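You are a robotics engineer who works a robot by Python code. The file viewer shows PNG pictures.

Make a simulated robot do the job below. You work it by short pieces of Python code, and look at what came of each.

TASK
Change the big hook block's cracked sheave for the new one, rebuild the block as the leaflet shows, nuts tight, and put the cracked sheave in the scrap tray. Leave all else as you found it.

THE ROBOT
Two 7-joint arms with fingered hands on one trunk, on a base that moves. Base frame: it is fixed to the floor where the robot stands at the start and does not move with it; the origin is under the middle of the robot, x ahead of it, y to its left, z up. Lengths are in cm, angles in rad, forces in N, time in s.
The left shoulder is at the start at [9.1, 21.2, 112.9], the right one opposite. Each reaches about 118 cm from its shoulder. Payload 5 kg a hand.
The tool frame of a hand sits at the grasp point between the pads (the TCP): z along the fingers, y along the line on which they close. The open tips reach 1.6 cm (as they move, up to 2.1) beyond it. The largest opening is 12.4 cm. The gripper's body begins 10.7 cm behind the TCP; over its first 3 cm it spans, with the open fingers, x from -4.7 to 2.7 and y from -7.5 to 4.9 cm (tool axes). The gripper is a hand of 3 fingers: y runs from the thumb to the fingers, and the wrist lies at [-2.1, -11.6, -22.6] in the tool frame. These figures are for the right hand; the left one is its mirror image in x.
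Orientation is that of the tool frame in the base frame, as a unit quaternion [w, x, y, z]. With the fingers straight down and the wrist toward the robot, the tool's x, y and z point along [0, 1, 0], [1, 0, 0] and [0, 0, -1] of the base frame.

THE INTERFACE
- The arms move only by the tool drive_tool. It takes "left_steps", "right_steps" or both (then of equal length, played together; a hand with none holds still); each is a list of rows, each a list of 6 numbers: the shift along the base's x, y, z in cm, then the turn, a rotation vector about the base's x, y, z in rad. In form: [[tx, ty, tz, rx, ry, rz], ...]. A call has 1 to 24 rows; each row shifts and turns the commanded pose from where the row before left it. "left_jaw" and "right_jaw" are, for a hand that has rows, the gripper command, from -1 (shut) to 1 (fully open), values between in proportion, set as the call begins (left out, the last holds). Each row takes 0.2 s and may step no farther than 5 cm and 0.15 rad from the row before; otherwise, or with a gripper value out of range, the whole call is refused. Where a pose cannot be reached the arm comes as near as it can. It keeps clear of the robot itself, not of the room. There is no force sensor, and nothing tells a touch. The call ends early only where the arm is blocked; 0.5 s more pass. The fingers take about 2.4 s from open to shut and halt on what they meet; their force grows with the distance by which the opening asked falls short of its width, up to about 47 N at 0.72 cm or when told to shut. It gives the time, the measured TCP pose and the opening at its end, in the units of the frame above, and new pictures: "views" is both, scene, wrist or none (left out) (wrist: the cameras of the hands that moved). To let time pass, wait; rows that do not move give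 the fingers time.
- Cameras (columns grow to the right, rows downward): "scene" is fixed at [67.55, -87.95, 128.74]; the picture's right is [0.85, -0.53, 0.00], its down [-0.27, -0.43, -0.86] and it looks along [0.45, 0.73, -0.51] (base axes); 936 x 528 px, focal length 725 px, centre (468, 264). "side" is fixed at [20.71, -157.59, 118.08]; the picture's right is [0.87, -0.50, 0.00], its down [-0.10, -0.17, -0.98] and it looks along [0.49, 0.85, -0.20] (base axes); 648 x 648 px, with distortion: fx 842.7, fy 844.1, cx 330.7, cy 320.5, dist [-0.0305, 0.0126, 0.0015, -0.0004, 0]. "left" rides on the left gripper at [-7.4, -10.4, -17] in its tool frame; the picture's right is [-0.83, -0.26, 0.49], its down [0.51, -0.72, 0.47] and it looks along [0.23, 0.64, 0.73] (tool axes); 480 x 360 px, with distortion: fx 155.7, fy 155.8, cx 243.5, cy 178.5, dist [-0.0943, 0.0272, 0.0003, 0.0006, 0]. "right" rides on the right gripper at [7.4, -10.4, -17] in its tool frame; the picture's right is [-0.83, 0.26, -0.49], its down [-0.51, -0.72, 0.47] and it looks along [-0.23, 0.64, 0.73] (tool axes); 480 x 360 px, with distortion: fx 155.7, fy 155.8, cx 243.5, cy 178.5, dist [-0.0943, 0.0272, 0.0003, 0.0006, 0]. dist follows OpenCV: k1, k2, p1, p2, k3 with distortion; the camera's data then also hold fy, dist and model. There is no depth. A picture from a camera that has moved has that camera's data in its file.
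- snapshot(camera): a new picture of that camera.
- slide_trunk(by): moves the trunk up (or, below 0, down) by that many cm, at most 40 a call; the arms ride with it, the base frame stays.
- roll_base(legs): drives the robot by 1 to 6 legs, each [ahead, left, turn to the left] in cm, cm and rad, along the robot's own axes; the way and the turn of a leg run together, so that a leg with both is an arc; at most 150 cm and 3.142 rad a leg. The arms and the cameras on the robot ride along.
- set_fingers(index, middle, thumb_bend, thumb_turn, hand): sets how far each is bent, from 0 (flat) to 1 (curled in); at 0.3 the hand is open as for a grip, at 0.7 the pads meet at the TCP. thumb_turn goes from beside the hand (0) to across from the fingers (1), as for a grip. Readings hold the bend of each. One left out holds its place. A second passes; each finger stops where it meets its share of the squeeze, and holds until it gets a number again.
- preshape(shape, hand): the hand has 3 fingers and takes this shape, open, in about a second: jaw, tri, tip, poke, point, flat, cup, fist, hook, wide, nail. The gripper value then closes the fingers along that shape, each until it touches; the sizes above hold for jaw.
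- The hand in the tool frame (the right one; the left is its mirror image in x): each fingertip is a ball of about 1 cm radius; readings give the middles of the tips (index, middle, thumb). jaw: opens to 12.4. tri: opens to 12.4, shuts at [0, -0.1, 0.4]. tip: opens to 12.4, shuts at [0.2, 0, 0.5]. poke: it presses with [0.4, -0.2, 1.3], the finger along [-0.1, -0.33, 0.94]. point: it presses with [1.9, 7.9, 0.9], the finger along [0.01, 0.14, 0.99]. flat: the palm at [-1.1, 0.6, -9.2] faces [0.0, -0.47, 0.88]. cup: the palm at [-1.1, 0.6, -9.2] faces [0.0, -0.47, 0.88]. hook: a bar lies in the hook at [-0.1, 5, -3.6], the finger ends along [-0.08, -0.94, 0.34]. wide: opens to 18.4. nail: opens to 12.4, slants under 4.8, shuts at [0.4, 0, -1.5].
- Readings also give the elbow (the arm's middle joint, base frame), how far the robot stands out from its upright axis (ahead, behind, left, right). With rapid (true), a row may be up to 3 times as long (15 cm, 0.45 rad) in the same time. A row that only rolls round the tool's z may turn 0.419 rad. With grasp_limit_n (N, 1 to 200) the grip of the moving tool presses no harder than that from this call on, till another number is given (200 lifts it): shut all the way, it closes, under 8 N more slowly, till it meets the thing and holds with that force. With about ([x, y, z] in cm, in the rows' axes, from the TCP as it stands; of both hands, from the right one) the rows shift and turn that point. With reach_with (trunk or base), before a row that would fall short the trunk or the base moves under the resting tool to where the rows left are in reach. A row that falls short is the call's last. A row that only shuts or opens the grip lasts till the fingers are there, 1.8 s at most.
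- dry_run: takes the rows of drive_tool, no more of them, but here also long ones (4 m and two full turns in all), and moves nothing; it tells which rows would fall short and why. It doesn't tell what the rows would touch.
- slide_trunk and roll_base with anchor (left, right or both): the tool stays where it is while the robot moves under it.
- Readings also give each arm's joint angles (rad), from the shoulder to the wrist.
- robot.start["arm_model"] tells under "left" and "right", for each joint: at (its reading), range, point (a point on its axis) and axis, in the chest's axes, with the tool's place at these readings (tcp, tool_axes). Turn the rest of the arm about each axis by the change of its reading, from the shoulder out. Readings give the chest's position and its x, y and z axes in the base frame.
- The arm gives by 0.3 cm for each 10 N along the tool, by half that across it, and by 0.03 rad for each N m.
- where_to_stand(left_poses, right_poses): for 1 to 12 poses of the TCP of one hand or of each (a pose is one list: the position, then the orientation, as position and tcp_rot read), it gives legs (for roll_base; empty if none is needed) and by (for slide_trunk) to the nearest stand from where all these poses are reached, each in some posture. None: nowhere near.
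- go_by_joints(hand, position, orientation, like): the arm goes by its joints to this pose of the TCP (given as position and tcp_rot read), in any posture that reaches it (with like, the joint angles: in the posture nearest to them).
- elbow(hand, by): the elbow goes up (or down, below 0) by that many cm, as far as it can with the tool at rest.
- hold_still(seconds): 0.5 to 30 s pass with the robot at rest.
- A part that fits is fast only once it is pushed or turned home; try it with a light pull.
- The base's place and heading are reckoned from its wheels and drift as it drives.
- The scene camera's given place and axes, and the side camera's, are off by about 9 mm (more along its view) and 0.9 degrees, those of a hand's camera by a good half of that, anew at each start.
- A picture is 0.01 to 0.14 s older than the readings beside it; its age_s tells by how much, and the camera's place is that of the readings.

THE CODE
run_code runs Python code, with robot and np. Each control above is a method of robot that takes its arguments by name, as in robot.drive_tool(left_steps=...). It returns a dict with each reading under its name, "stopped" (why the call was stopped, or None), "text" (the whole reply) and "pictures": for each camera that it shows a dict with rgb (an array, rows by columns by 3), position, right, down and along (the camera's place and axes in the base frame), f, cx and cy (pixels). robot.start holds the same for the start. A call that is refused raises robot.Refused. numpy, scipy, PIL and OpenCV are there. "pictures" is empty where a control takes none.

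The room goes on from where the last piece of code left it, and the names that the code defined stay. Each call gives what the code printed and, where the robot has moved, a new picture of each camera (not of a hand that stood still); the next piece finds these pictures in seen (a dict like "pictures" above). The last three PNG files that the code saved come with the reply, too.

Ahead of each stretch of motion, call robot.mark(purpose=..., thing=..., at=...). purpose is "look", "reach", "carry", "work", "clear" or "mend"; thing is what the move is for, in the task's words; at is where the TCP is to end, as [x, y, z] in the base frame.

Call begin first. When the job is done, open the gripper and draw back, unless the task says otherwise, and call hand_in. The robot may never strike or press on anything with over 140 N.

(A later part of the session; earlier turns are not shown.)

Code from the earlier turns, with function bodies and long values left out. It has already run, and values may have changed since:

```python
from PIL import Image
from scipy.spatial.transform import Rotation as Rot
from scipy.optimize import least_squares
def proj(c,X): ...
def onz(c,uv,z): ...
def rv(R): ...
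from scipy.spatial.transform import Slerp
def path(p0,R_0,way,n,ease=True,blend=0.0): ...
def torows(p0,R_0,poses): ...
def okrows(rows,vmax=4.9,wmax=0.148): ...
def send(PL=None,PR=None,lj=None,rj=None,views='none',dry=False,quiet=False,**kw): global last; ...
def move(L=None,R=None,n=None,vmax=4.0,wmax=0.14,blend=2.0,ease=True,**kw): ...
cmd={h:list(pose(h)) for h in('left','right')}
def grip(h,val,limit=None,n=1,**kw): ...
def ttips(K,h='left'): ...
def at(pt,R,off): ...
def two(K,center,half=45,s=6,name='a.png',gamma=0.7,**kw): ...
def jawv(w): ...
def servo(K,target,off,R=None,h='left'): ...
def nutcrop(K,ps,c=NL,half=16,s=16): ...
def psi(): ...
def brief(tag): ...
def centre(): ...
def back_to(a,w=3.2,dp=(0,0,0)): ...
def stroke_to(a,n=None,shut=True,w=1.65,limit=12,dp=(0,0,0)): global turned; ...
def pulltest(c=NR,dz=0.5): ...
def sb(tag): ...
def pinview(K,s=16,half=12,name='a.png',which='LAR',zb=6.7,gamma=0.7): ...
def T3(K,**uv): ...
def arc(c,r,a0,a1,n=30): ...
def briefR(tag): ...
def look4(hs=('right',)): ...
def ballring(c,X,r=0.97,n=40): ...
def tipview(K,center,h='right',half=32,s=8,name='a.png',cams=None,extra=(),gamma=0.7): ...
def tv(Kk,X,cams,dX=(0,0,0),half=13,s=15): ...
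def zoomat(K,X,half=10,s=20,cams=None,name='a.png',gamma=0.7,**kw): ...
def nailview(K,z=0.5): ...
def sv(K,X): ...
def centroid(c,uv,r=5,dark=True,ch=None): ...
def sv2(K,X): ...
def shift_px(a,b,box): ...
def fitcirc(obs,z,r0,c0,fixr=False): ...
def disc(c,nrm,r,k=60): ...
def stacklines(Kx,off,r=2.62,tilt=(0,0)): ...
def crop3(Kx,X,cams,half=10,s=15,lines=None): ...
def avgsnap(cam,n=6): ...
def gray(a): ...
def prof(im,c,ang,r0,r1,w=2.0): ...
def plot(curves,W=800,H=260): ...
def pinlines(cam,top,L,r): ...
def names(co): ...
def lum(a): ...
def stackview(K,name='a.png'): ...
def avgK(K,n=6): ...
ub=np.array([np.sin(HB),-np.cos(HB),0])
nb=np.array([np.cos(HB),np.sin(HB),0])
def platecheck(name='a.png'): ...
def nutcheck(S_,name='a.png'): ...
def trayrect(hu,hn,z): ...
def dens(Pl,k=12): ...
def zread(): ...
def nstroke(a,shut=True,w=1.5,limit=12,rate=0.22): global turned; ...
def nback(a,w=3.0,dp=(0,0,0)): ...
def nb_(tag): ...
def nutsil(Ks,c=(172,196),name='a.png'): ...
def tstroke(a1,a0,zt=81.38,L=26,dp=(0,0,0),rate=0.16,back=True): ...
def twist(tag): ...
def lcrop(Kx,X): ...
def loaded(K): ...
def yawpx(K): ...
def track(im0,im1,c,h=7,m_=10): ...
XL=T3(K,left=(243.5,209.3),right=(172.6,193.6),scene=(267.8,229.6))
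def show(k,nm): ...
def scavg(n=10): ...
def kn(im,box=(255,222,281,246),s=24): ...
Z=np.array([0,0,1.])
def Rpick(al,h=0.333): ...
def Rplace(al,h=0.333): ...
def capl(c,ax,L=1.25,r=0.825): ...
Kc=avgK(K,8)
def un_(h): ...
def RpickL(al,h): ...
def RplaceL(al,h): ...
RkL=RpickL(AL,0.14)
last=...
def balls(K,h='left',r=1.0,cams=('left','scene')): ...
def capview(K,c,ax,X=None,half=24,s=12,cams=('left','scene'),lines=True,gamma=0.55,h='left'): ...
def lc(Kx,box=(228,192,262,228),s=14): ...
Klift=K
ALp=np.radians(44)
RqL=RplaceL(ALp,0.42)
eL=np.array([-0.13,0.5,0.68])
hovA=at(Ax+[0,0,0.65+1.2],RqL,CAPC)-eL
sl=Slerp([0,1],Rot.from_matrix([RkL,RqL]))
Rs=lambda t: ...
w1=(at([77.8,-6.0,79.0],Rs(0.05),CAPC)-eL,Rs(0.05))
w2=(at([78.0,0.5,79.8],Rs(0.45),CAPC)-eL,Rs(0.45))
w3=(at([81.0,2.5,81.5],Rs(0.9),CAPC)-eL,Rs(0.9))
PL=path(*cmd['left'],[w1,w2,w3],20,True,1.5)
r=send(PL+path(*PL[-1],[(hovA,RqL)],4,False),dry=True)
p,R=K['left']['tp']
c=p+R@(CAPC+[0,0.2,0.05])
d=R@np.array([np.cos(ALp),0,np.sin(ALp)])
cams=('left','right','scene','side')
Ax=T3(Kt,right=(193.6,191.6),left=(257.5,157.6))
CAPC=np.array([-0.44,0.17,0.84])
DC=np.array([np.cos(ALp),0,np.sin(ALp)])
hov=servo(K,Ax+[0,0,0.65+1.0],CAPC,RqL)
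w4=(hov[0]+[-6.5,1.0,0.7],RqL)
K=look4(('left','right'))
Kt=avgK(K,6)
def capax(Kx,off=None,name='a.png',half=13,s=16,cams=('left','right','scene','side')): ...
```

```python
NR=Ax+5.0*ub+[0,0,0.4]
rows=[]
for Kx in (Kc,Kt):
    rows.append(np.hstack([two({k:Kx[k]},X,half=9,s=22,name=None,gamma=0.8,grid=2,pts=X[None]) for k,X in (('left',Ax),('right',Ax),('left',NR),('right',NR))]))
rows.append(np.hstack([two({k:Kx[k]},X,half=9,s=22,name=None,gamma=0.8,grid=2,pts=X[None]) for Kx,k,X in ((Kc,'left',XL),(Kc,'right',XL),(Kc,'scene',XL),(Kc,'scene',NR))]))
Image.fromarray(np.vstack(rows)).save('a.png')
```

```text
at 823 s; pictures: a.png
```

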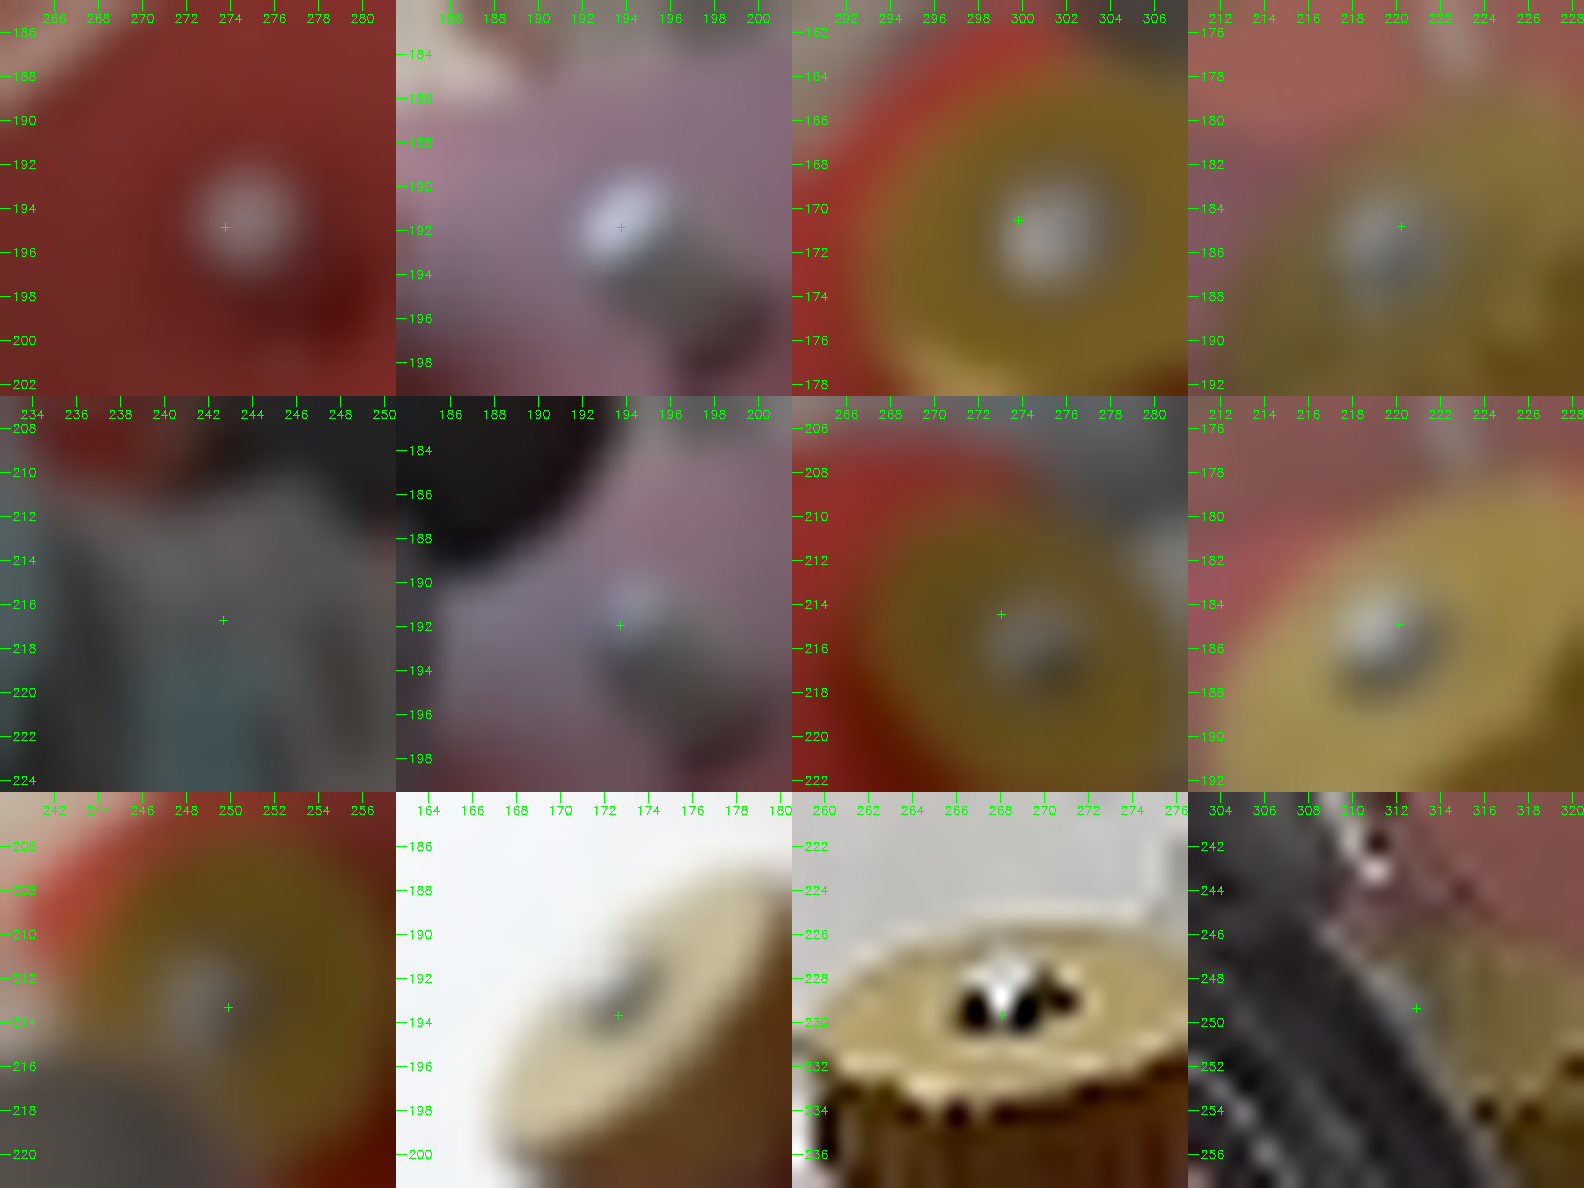

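```python
A1=T3(Kc,left=(274.7,194.5),right=(193.7,191.5))
N1=T3(Kc,left=(301.2,171.2),right=(219.6,185.9))
N2=T3(Kt,left=(274.6,216.0),right=(219.6,185.7))
L1=T3(Kc,left=(249.2,212.9),right=(172.6,192.6),scene=(268.3,229.0))
print('axle from right nut (u,n,z)',(A1-N1)@np.c_[ub,nb,Z],'left',(A1-L1)@np.c_[ub,nb,Z])
Ax=A1+(N2-N1)*0.7; print(Ax)
capax(Kt,half=14,s=20,cams=('left','right','scene'))
```

```text
[93.34 -0.   82.92] blk [-0.68 -0.45  7.79] [[-0.1, -0.2], [-0.0, 0.2]]
[94.86 -4.67 83.26] blk [ 4.22 -0.29  8.17] [[-0.1, -0.1], [-0.0, 0.1]]
[94.83 -4.77 83.33] blk [ 4.31 -0.35  8.24] [[0.1, -0.3], [-0.0, 0.4]]
[91.94  4.28 83.29] blk [-5.19 -0.59  8.13] [[-0.1, -0.1], [-0.1, 0.3], [0.1, -0.1]]
axle from right nut (u,n,z) [-4.9   0.15 -0.34] left [ 4.5  -0.15 -0.37]
[93.31 -0.08 82.97]
cap bottom - axle (u,n,z) [-0.19  0.2   1.1 ] axis [-0.   -0.01 -1.  ]
at 823 s; pictures: a.png
```

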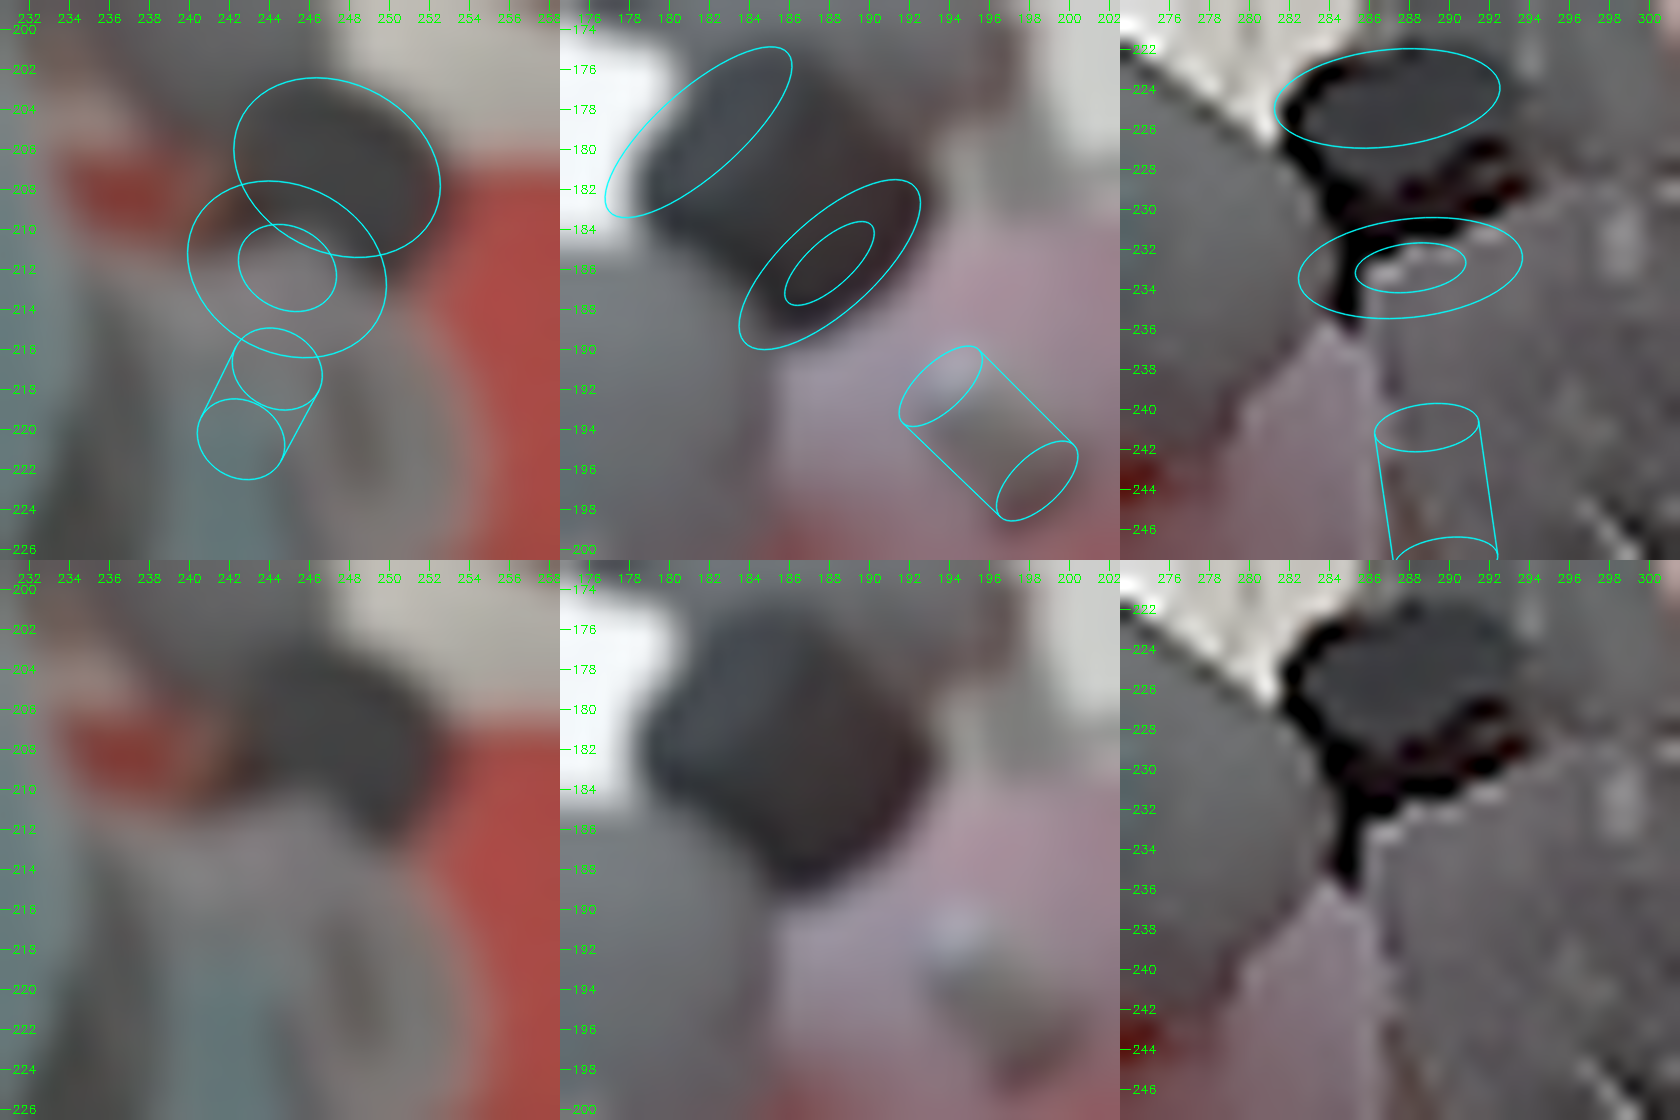

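```python
from scipy.spatial import ConvexHull
Ax=np.array([93.32,-0.05,82.93])
def hulld(cam,c,d,pts,L=1.25,r=0.73):
    P=np.vstack([disc(c+d*L/2,d,r),disc(c-d*L/2,d,r)]); uv=np.array([proj(cam,q) for q in P]).reshape(-1,2)
    E=ConvexHull(uv).equations
    return (np.array(pts)@E[:,:2].T+E[:,2]).max(1)
obs={'right':[(178.6,181.5),(181,177.2),(184.3,174.8),(186.3,189.2),(190.3,187.0),(193.2,183.0)],
     'left':[(245.5,203.0),(249,204),(252.3,207),(252,210.5),(249.8,213),(243.3,205.5),(242,209)],
     'scene':[(281.6,225.7),(284,222.8),(288,221.6),(292,222),(284.2,232)]}
p,R=Kt['left']['tp']
def f(v):
    c=p+R@v[:3]; d=R@DC+v[3]*ub+v[4]*nb; d/=np.linalg.norm(d)
    return np.r_[np.concatenate([hulld(Kt[k],c,d,o,v[5],v[6]) for k,o in obs.items()]),v[3]*4,v[4]*4,(v[5]-1.25)*6,(v[6]-0.73)*8]
s_=least_squares(f,np.r_[CAPC,0,0,1.25,0.73],diff_step=None); print(np.round(s_.x,3),np.round(s_.fun,2))
c=p+R@s_.x[:3]; d=R@DC+s_.x[3]*ub+s_.x[4]*nb; d/=np.linalg.norm(d); bot=c+d*s_.x[5]/2
print('bottom-axle',(bot-Ax)@np.c_[ub,nb,Z],'axis',d@np.c_[ub,nb,Z])
```

```text
[-0.52  0.21  0.93  0.06  0.14  1.31  0.69] [-0.5  -0.16  0.06  0.09 -0.04  0.37 -0.   -0.98 -0.32  0.29 -0.27 -0.11 -0.48  0.36  0.56  0.55  0.83 -0.33  0.25  0.54  0.38 -0.32]
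bottom-axle [-0.01  0.31  1.13] axis [ 0.06  0.13 -0.99]
at 823 s; pictures: none, as the robot has not moved
```

```python
CAPC=np.array([-0.5,0.2,0.91])
p=cmd['left'][0]+0.06*ub-0.27*nb+[0,0,-0.85]
move(L=[(p,RqL)],n=4,quiet=True); nb_('near')
K=look4(('left','right')); Kt=avgK(K,6)
capax(Kt,half=14,s=20,cams=('left','right','scene'))
```

```text
near t 824.5 w 0.94 z 83.93 err [-0.21  0.5   0.62] tips [-0.16, 1.73, 0.64] [-0.01, -1.61, 0.4] q6 -0.991 elb 97.46 Rw 2.41 None
left true [-1.7  -2.23  8.96] minus cmd (u,n,z) [-0.57 -0.14  0.8 ] rot [-1.63  5.92  7.54] n 217
right true [ 5.14 -1.6   3.19] minus cmd (u,n,z) [ 0.16 -0.08  0.03] rot [ 0.4  -3.48 -1.48] n 278
cap bottom - axle (u,n,z) [-0.01 -0.23  0.26] axis [-0.   -0.01 -1.  ]
at 825 s; pictures: scene, left, side, a.png
```

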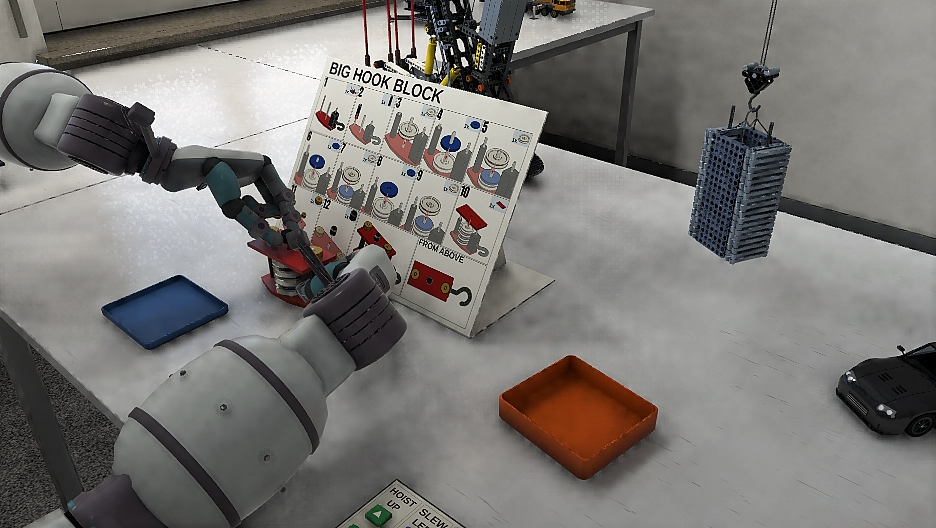

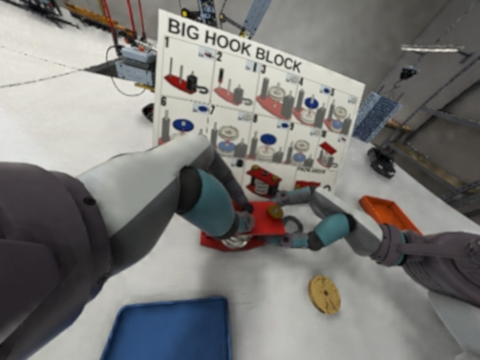

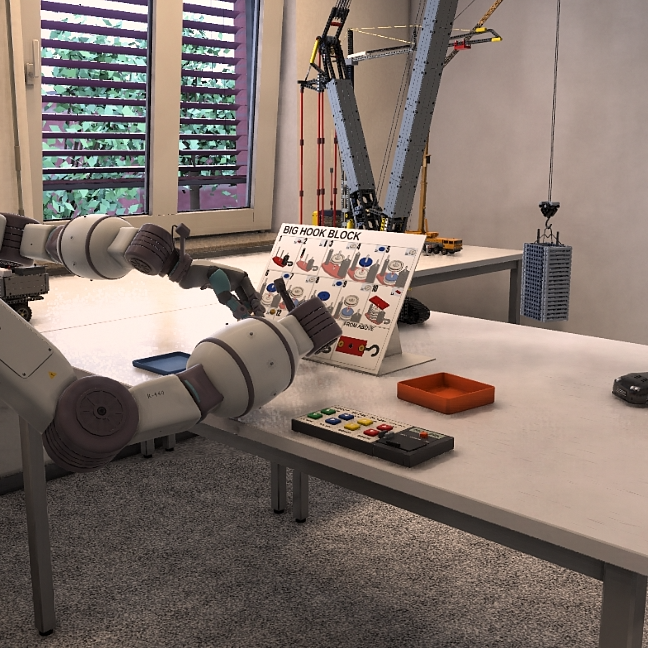

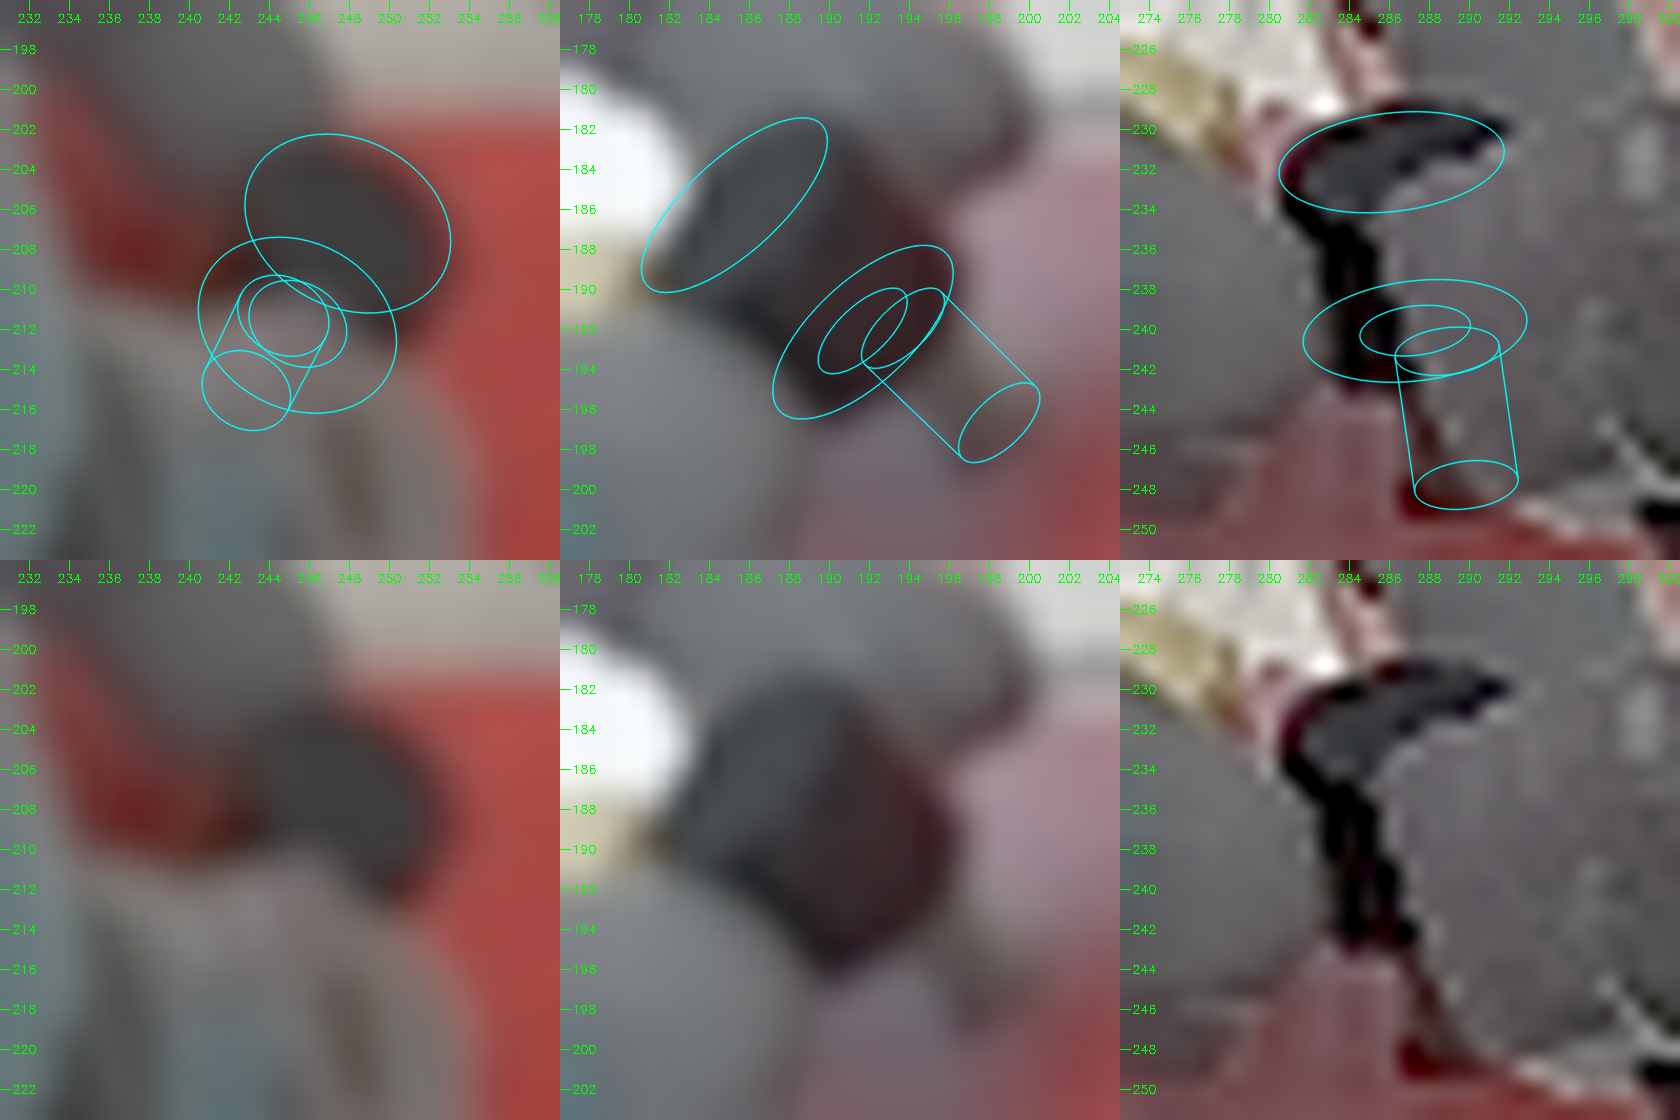

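```python
Kpre=Kt
p=cmd['left'][0]+0.07*nb+[0,0,-0.6]
move(L=[(p,RqL)],n=4,quiet=True); nb_('on')
K=look4(('left','right')); Kt=avgK(K,6)
capax(Kt,half=14,s=20,cams=('left','right','scene'))
```

```text
on t 825.8 w 0.88 z 83.48 err [-0.17  0.62  0.77] tips [-0.25, 1.63, 0.62] [-0.12, -1.5, 0.39] q6 -0.981 elb 97.51 Rw 2.41 None
left true [-1.8  -2.09  8.36] minus cmd (u,n,z) [-0.67 -0.07  0.8 ] rot [-2.33  7.22  8.19] n 225
right true [ 5.14 -1.62  3.16] minus cmd (u,n,z) [ 0.16 -0.09 -0.  ] rot [ 0.62 -4.36 -1.6 ] n 278
cap bottom - axle (u,n,z) [-0.11 -0.09 -0.35] axis [-0.   -0.01 -1.  ]
at 826 s; pictures: scene, left, side, a.png
```

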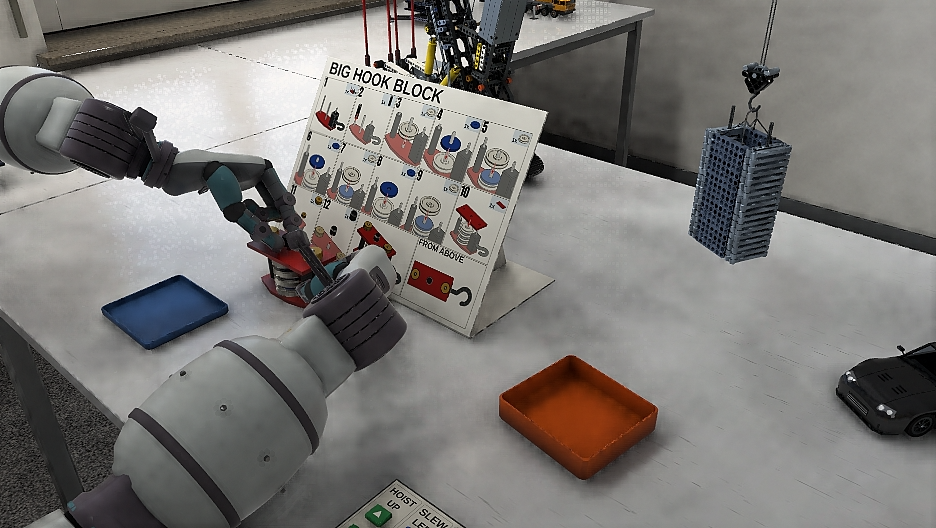

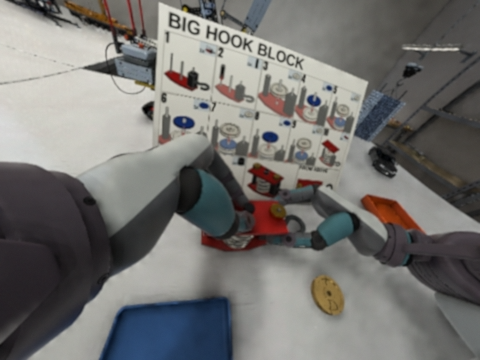

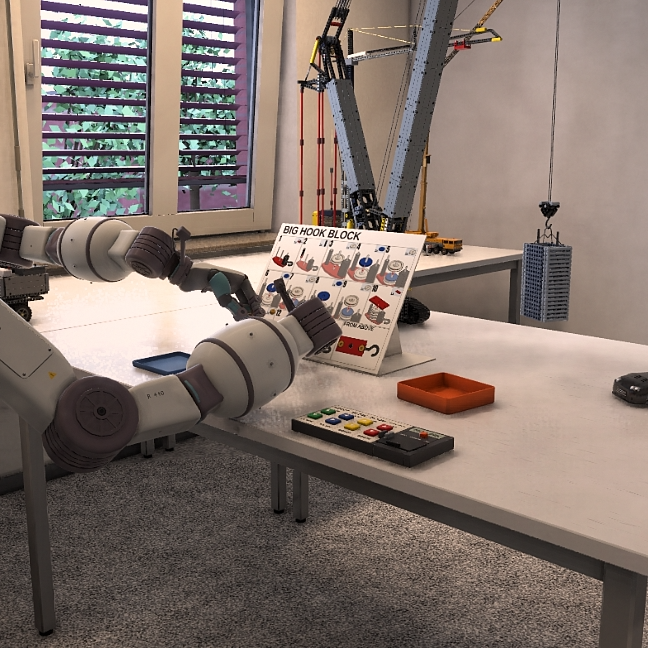

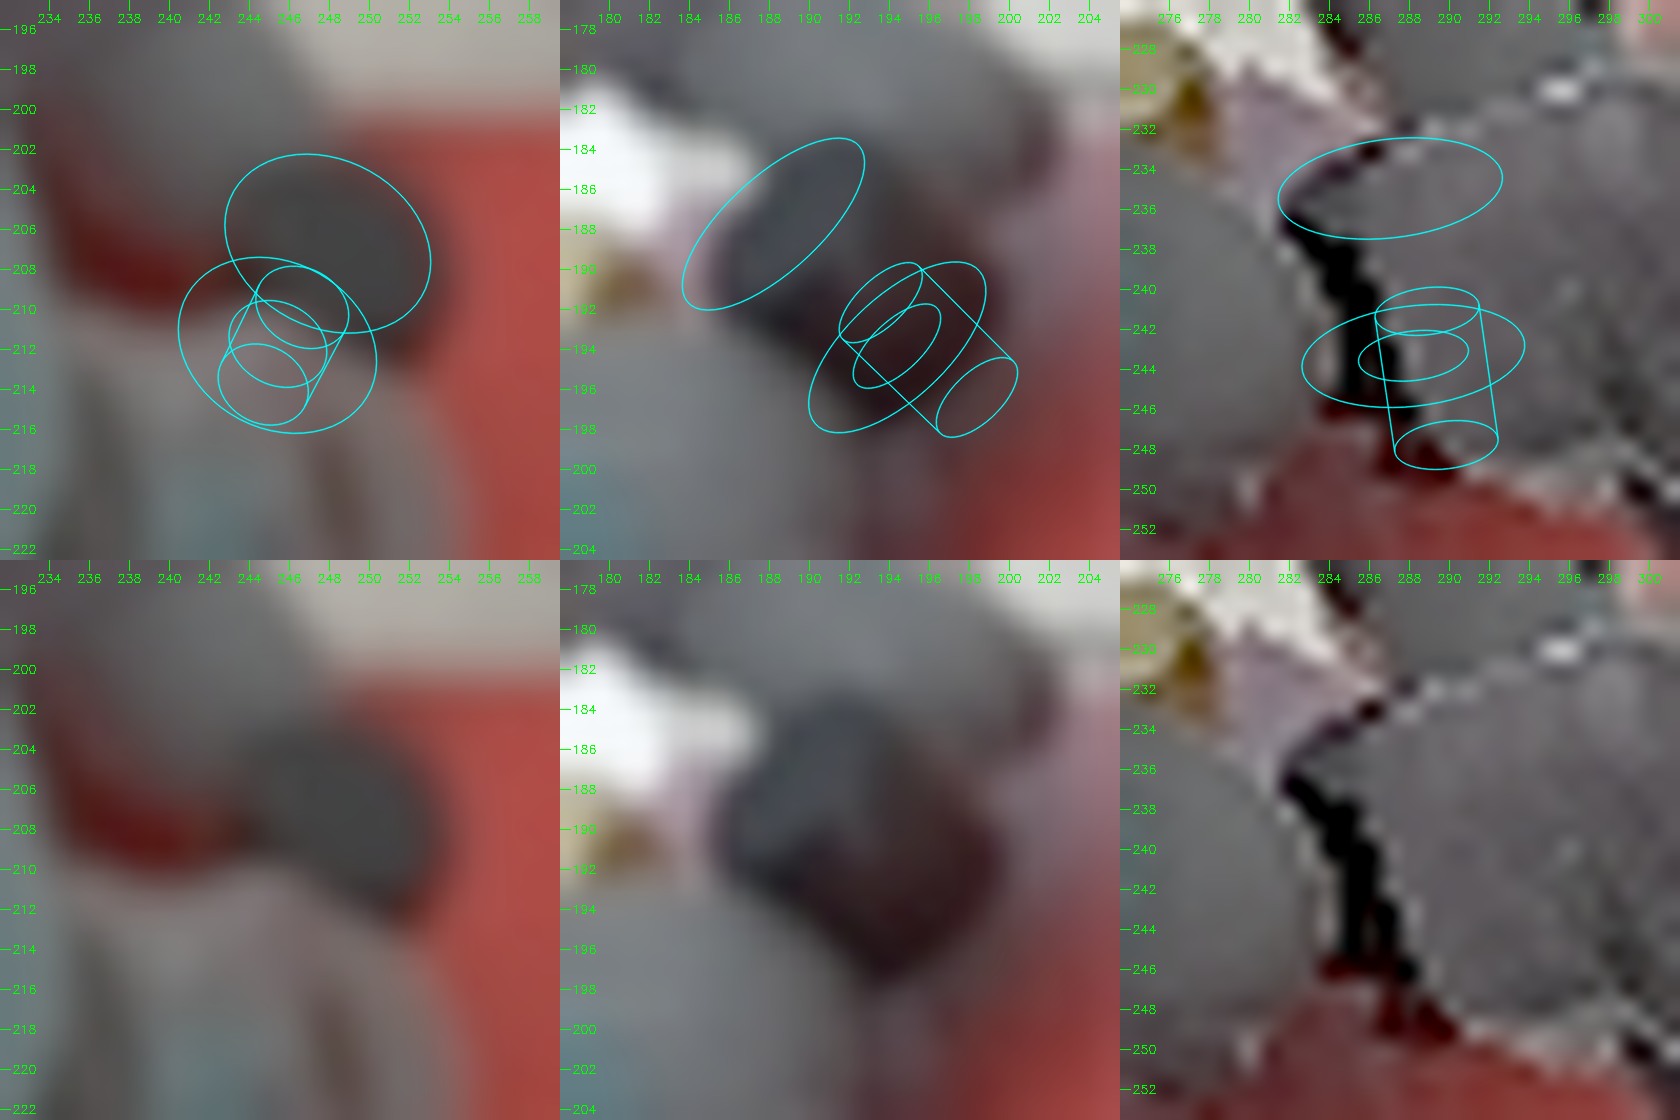

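```python
Kon=Kt
p=cmd['left'][0]+0.08*ub+[0,0,-0.38]
robot.mark(purpose='work',thing='cap',at=[float(v) for v in p])
move(L=[(p,RqL)],n=3,quiet=True); nb_('press')
K=look4(('left','right')); Kt=avgK(K,6)
capax(Kt,half=14,s=20,cams=('left','right','scene'))
```

```text
press t 826.9 w 0.87 z 83.19 err [-0.16  0.63  0.86] tips [-0.25, 1.63, 0.62] [-0.2, -1.54, 0.26] q6 -0.972 elb 98.09 Rw 2.41 None
left true [-1.71 -2.06  8.21] minus cmd (u,n,z) [-0.66 -0.04  1.03] rot [-4.21  7.34  7.2 ] n 229
right true [ 5.15 -1.61  3.14] minus cmd (u,n,z) [ 0.17 -0.09 -0.02] rot [ 0.14 -5.11 -2.9 ] n 282
cap bottom - axle (u,n,z) [-0.   -0.06 -0.49] axis [ 0.   -0.01 -1.  ]
at 827 s; pictures: scene, side, a.png
```

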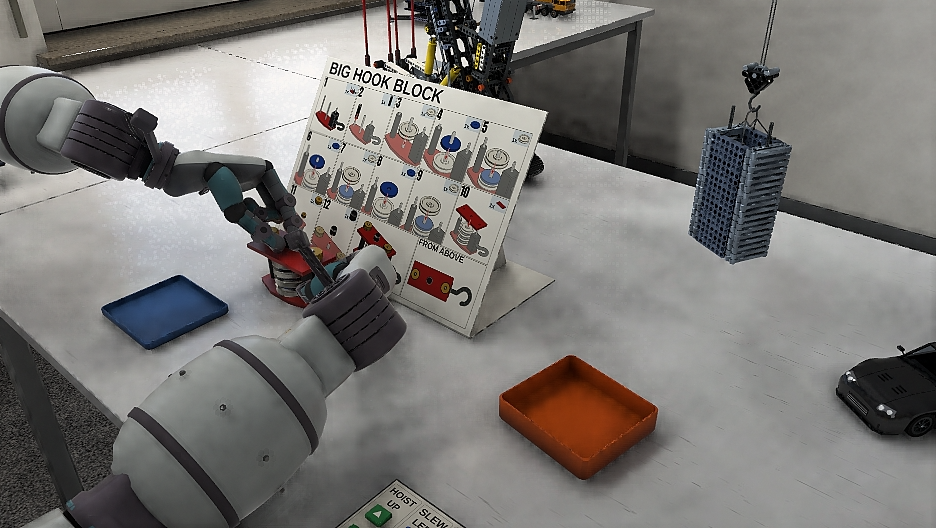

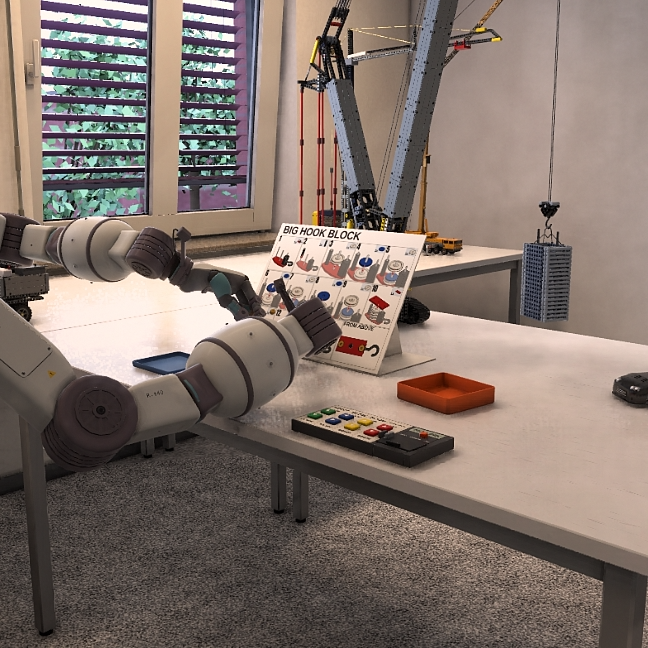

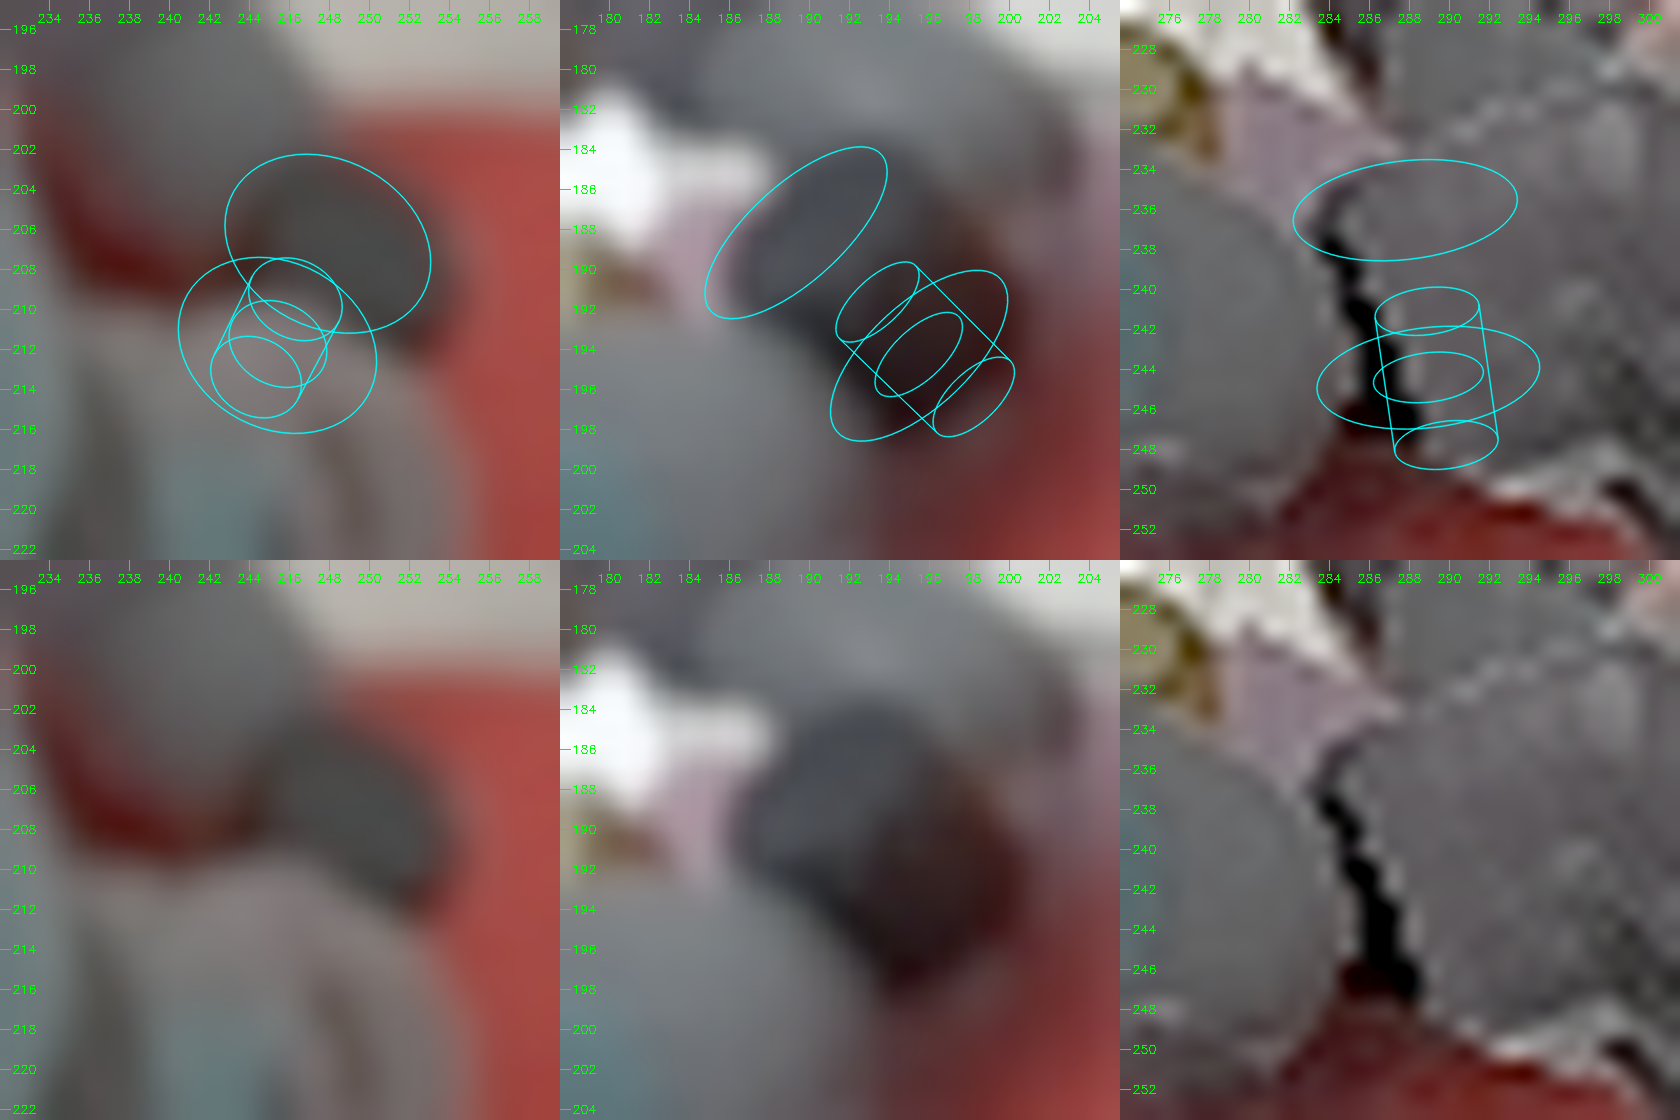

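```python
robot.mark(purpose='clear',thing='cap',at=[float(v) for v in cmd['left'][0]+[0,0,2]])
grip('left',jawv(2.5),limit=40,n=3,quiet=True); nb_('open')
Rps=RplaceL(np.radians(75),0.42)
IDX=np.array([-0.18,2.2,0.5])
eL=-0.6*ub+[0,0,0.72]
pP=at(Ax+[0,0,2.75],Rps,IDX)-eL
if last['left_grip_width']>1.9:
    robot.mark(purpose='reach',thing='cap',at=[float(v) for v in pP])
    move(L=[(cmd['left'][0]+[0,0,2.5],RqL),(pP,Rps)],n=10,blend=0.8,quiet=True); nb_('over')
K=look4(('left','right')); Kt=avgK(K,6)
tt=ttips(K,'left'); print((tt-Ax)@np.c_[ub,nb,Z])
def capseat(Kx,zb,name='a.png',half=16,s=17,cams=('left','right','scene')):
    b=balls(Kx,'left',0.9,cams); c=np.r_[Ax[:2],zb+0.65]
    Image.fromarray(np.vstack([np.hstack([two({k:Kx[k]},Ax+[0,0,0.7],half=half,s=s,name=None,gamma=0.55,grid=2,lines=(capl(c,-Z,1.3,0.73)+b[k]) if ln else []) for k in cams]) for ln in (1,0)])).save(name)
capseat(Kt,82.4)
```

```text
open t 828.8 w 2.27 z 83.12 err [-0.18  0.7   0.79] tips [-0.27, 1.29, 0.21] [-0.17, -1.22, 0.08] q6 -0.974 elb 97.45 Rw 2.41 None
over t 831.3 w 2.44 z 85.95 err [-0.27  0.55  0.55] tips [-0.19, 2.19, 0.51] [-0.03, -2.3, 0.42] q6 -1.482 elb 106.1 Rw 2.41 None
left true [-0.68 -3.94 10.88] minus cmd (u,n,z) [-0.5  -0.06  0.64] rot [-2.05 -1.3  13.16] n 255
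right true [ 5.13 -1.6   3.2 ] minus cmd (u,n,z) [ 0.15 -0.08  0.04] rot [ 0.21 -3.64 -1.85] n 281
[[ 0.08 -0.04  2.66]
 [-2.79 -2.94  8.24]
 [ 0.29 -4.53  2.71]]
at 831 s; pictures: scene, left, side, a.png
```

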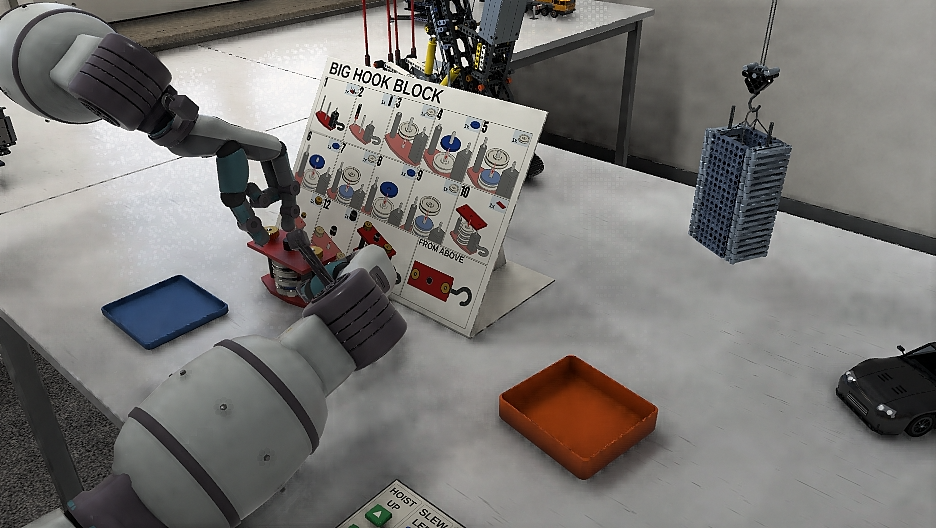

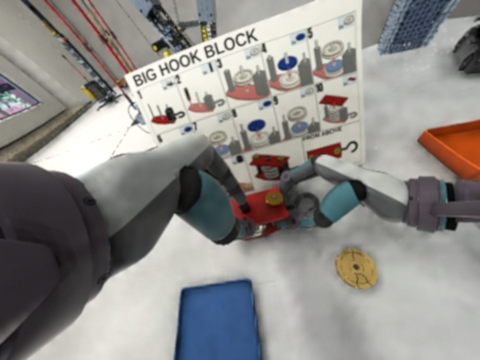

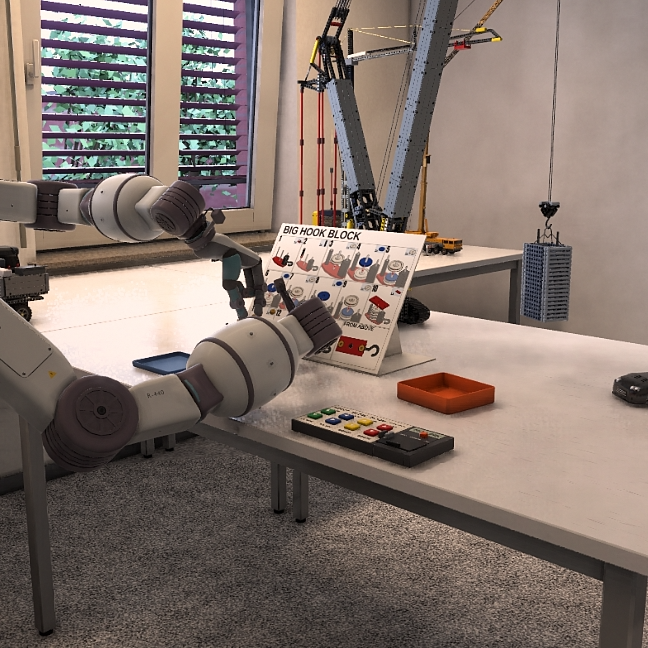

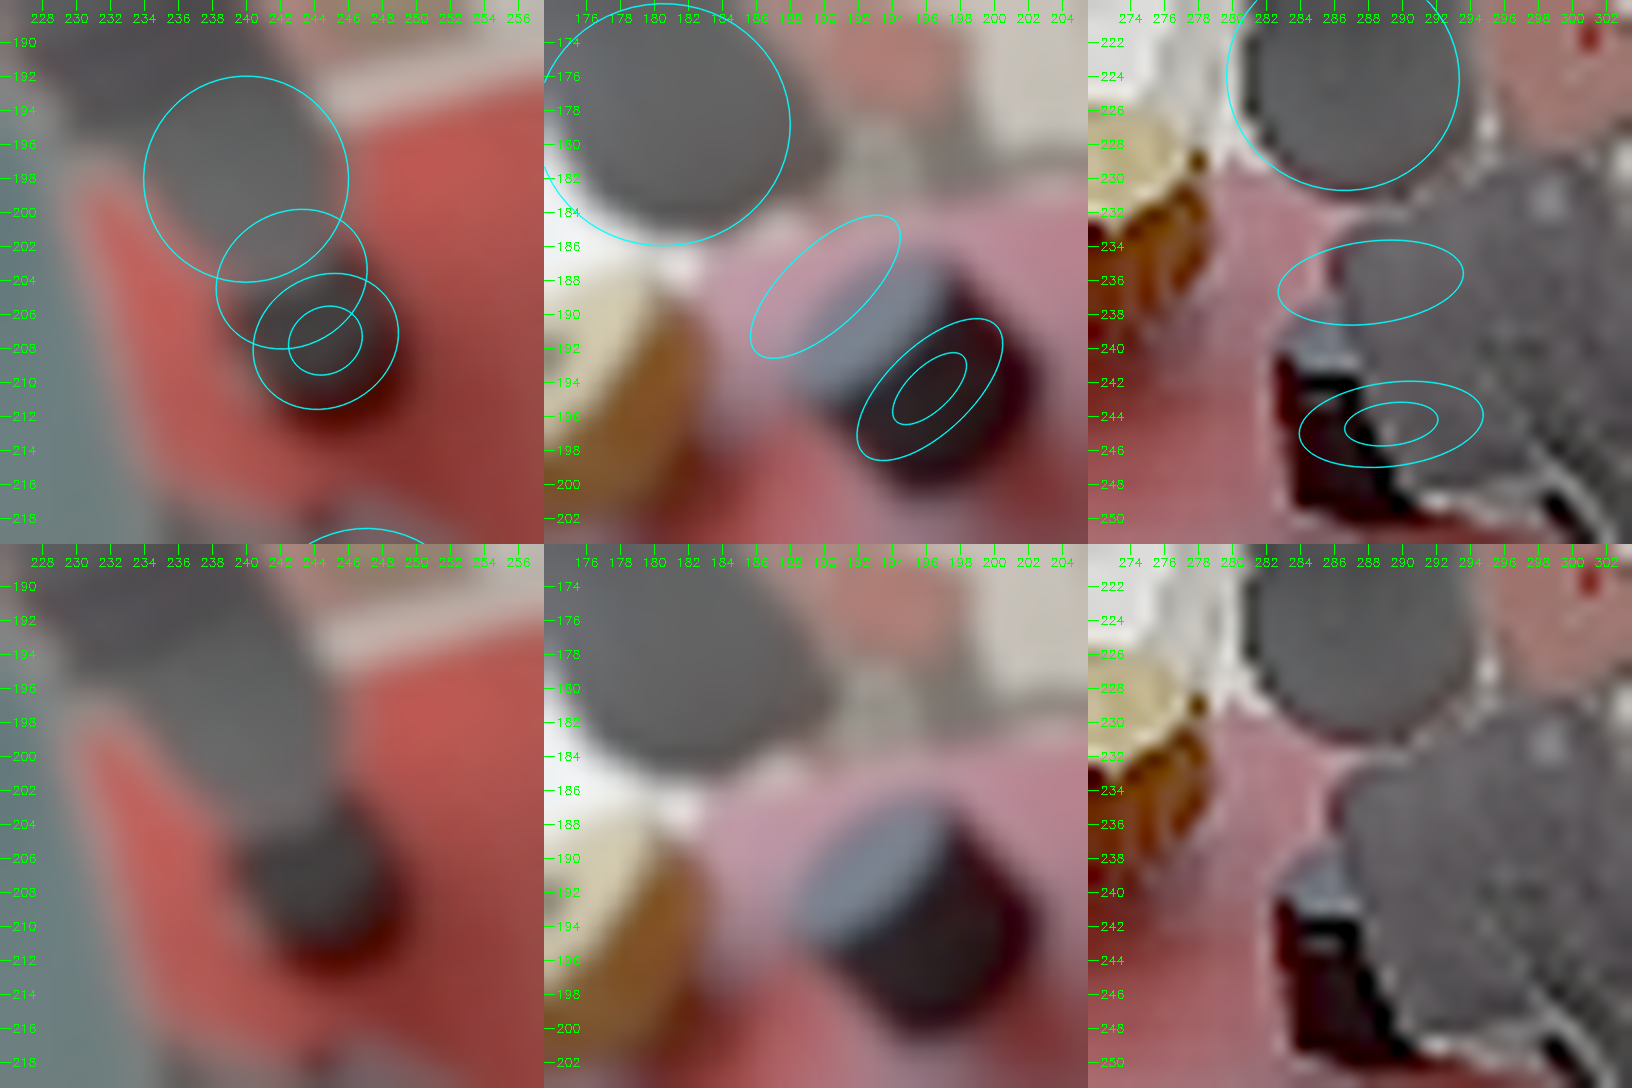

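```python
Kloose=Kt
top0=T3(Kloose,right=(192.7,190.6),left=(243.4,205.6))
p=cmd['left'][0]-0.05*ub+[0,0,-1.95]
robot.mark(purpose='work',thing='cap',at=[float(v) for v in p])
move(L=[(p,Rps)],n=7,quiet=True); nb_('press')
K=look4(('left','right')); Kt=avgK(K,4)
tt=ttips(K,'left'); print((tt-Ax)@np.c_[ub,nb,Z])
capseat(Kt,81.9)
```

```text
[93.33 -0.03 83.15] blk [-0.66 -0.47  8.02] [[-0.1, 0.2], [-0.0, -0.2]]
press t 833.2 w 2.39 z 84.67 err [-0.29  0.63  1.22] tips [-0.18, 2.05, 0.49] [-0.03, -2.3, 0.42] q6 -1.464 elb 105.14 Rw 2.39 None
left true [-0.79 -3.93  9.68] minus cmd (u,n,z) [-0.56 -0.04  1.38] rot [ -1.61 -13.06  12.07] n 256
right true [ 5.11 -1.65  3.15] minus cmd (u,n,z) [ 0.13 -0.13 -0.01] rot [ 0.7  -5.15 -2.34] n 278
[[-0.02 -0.16  1.49]
 [-2.86 -2.89  7.09]
 [ 0.18 -4.51  1.47]]
at 833 s; pictures: scene, left, side, a.png
```

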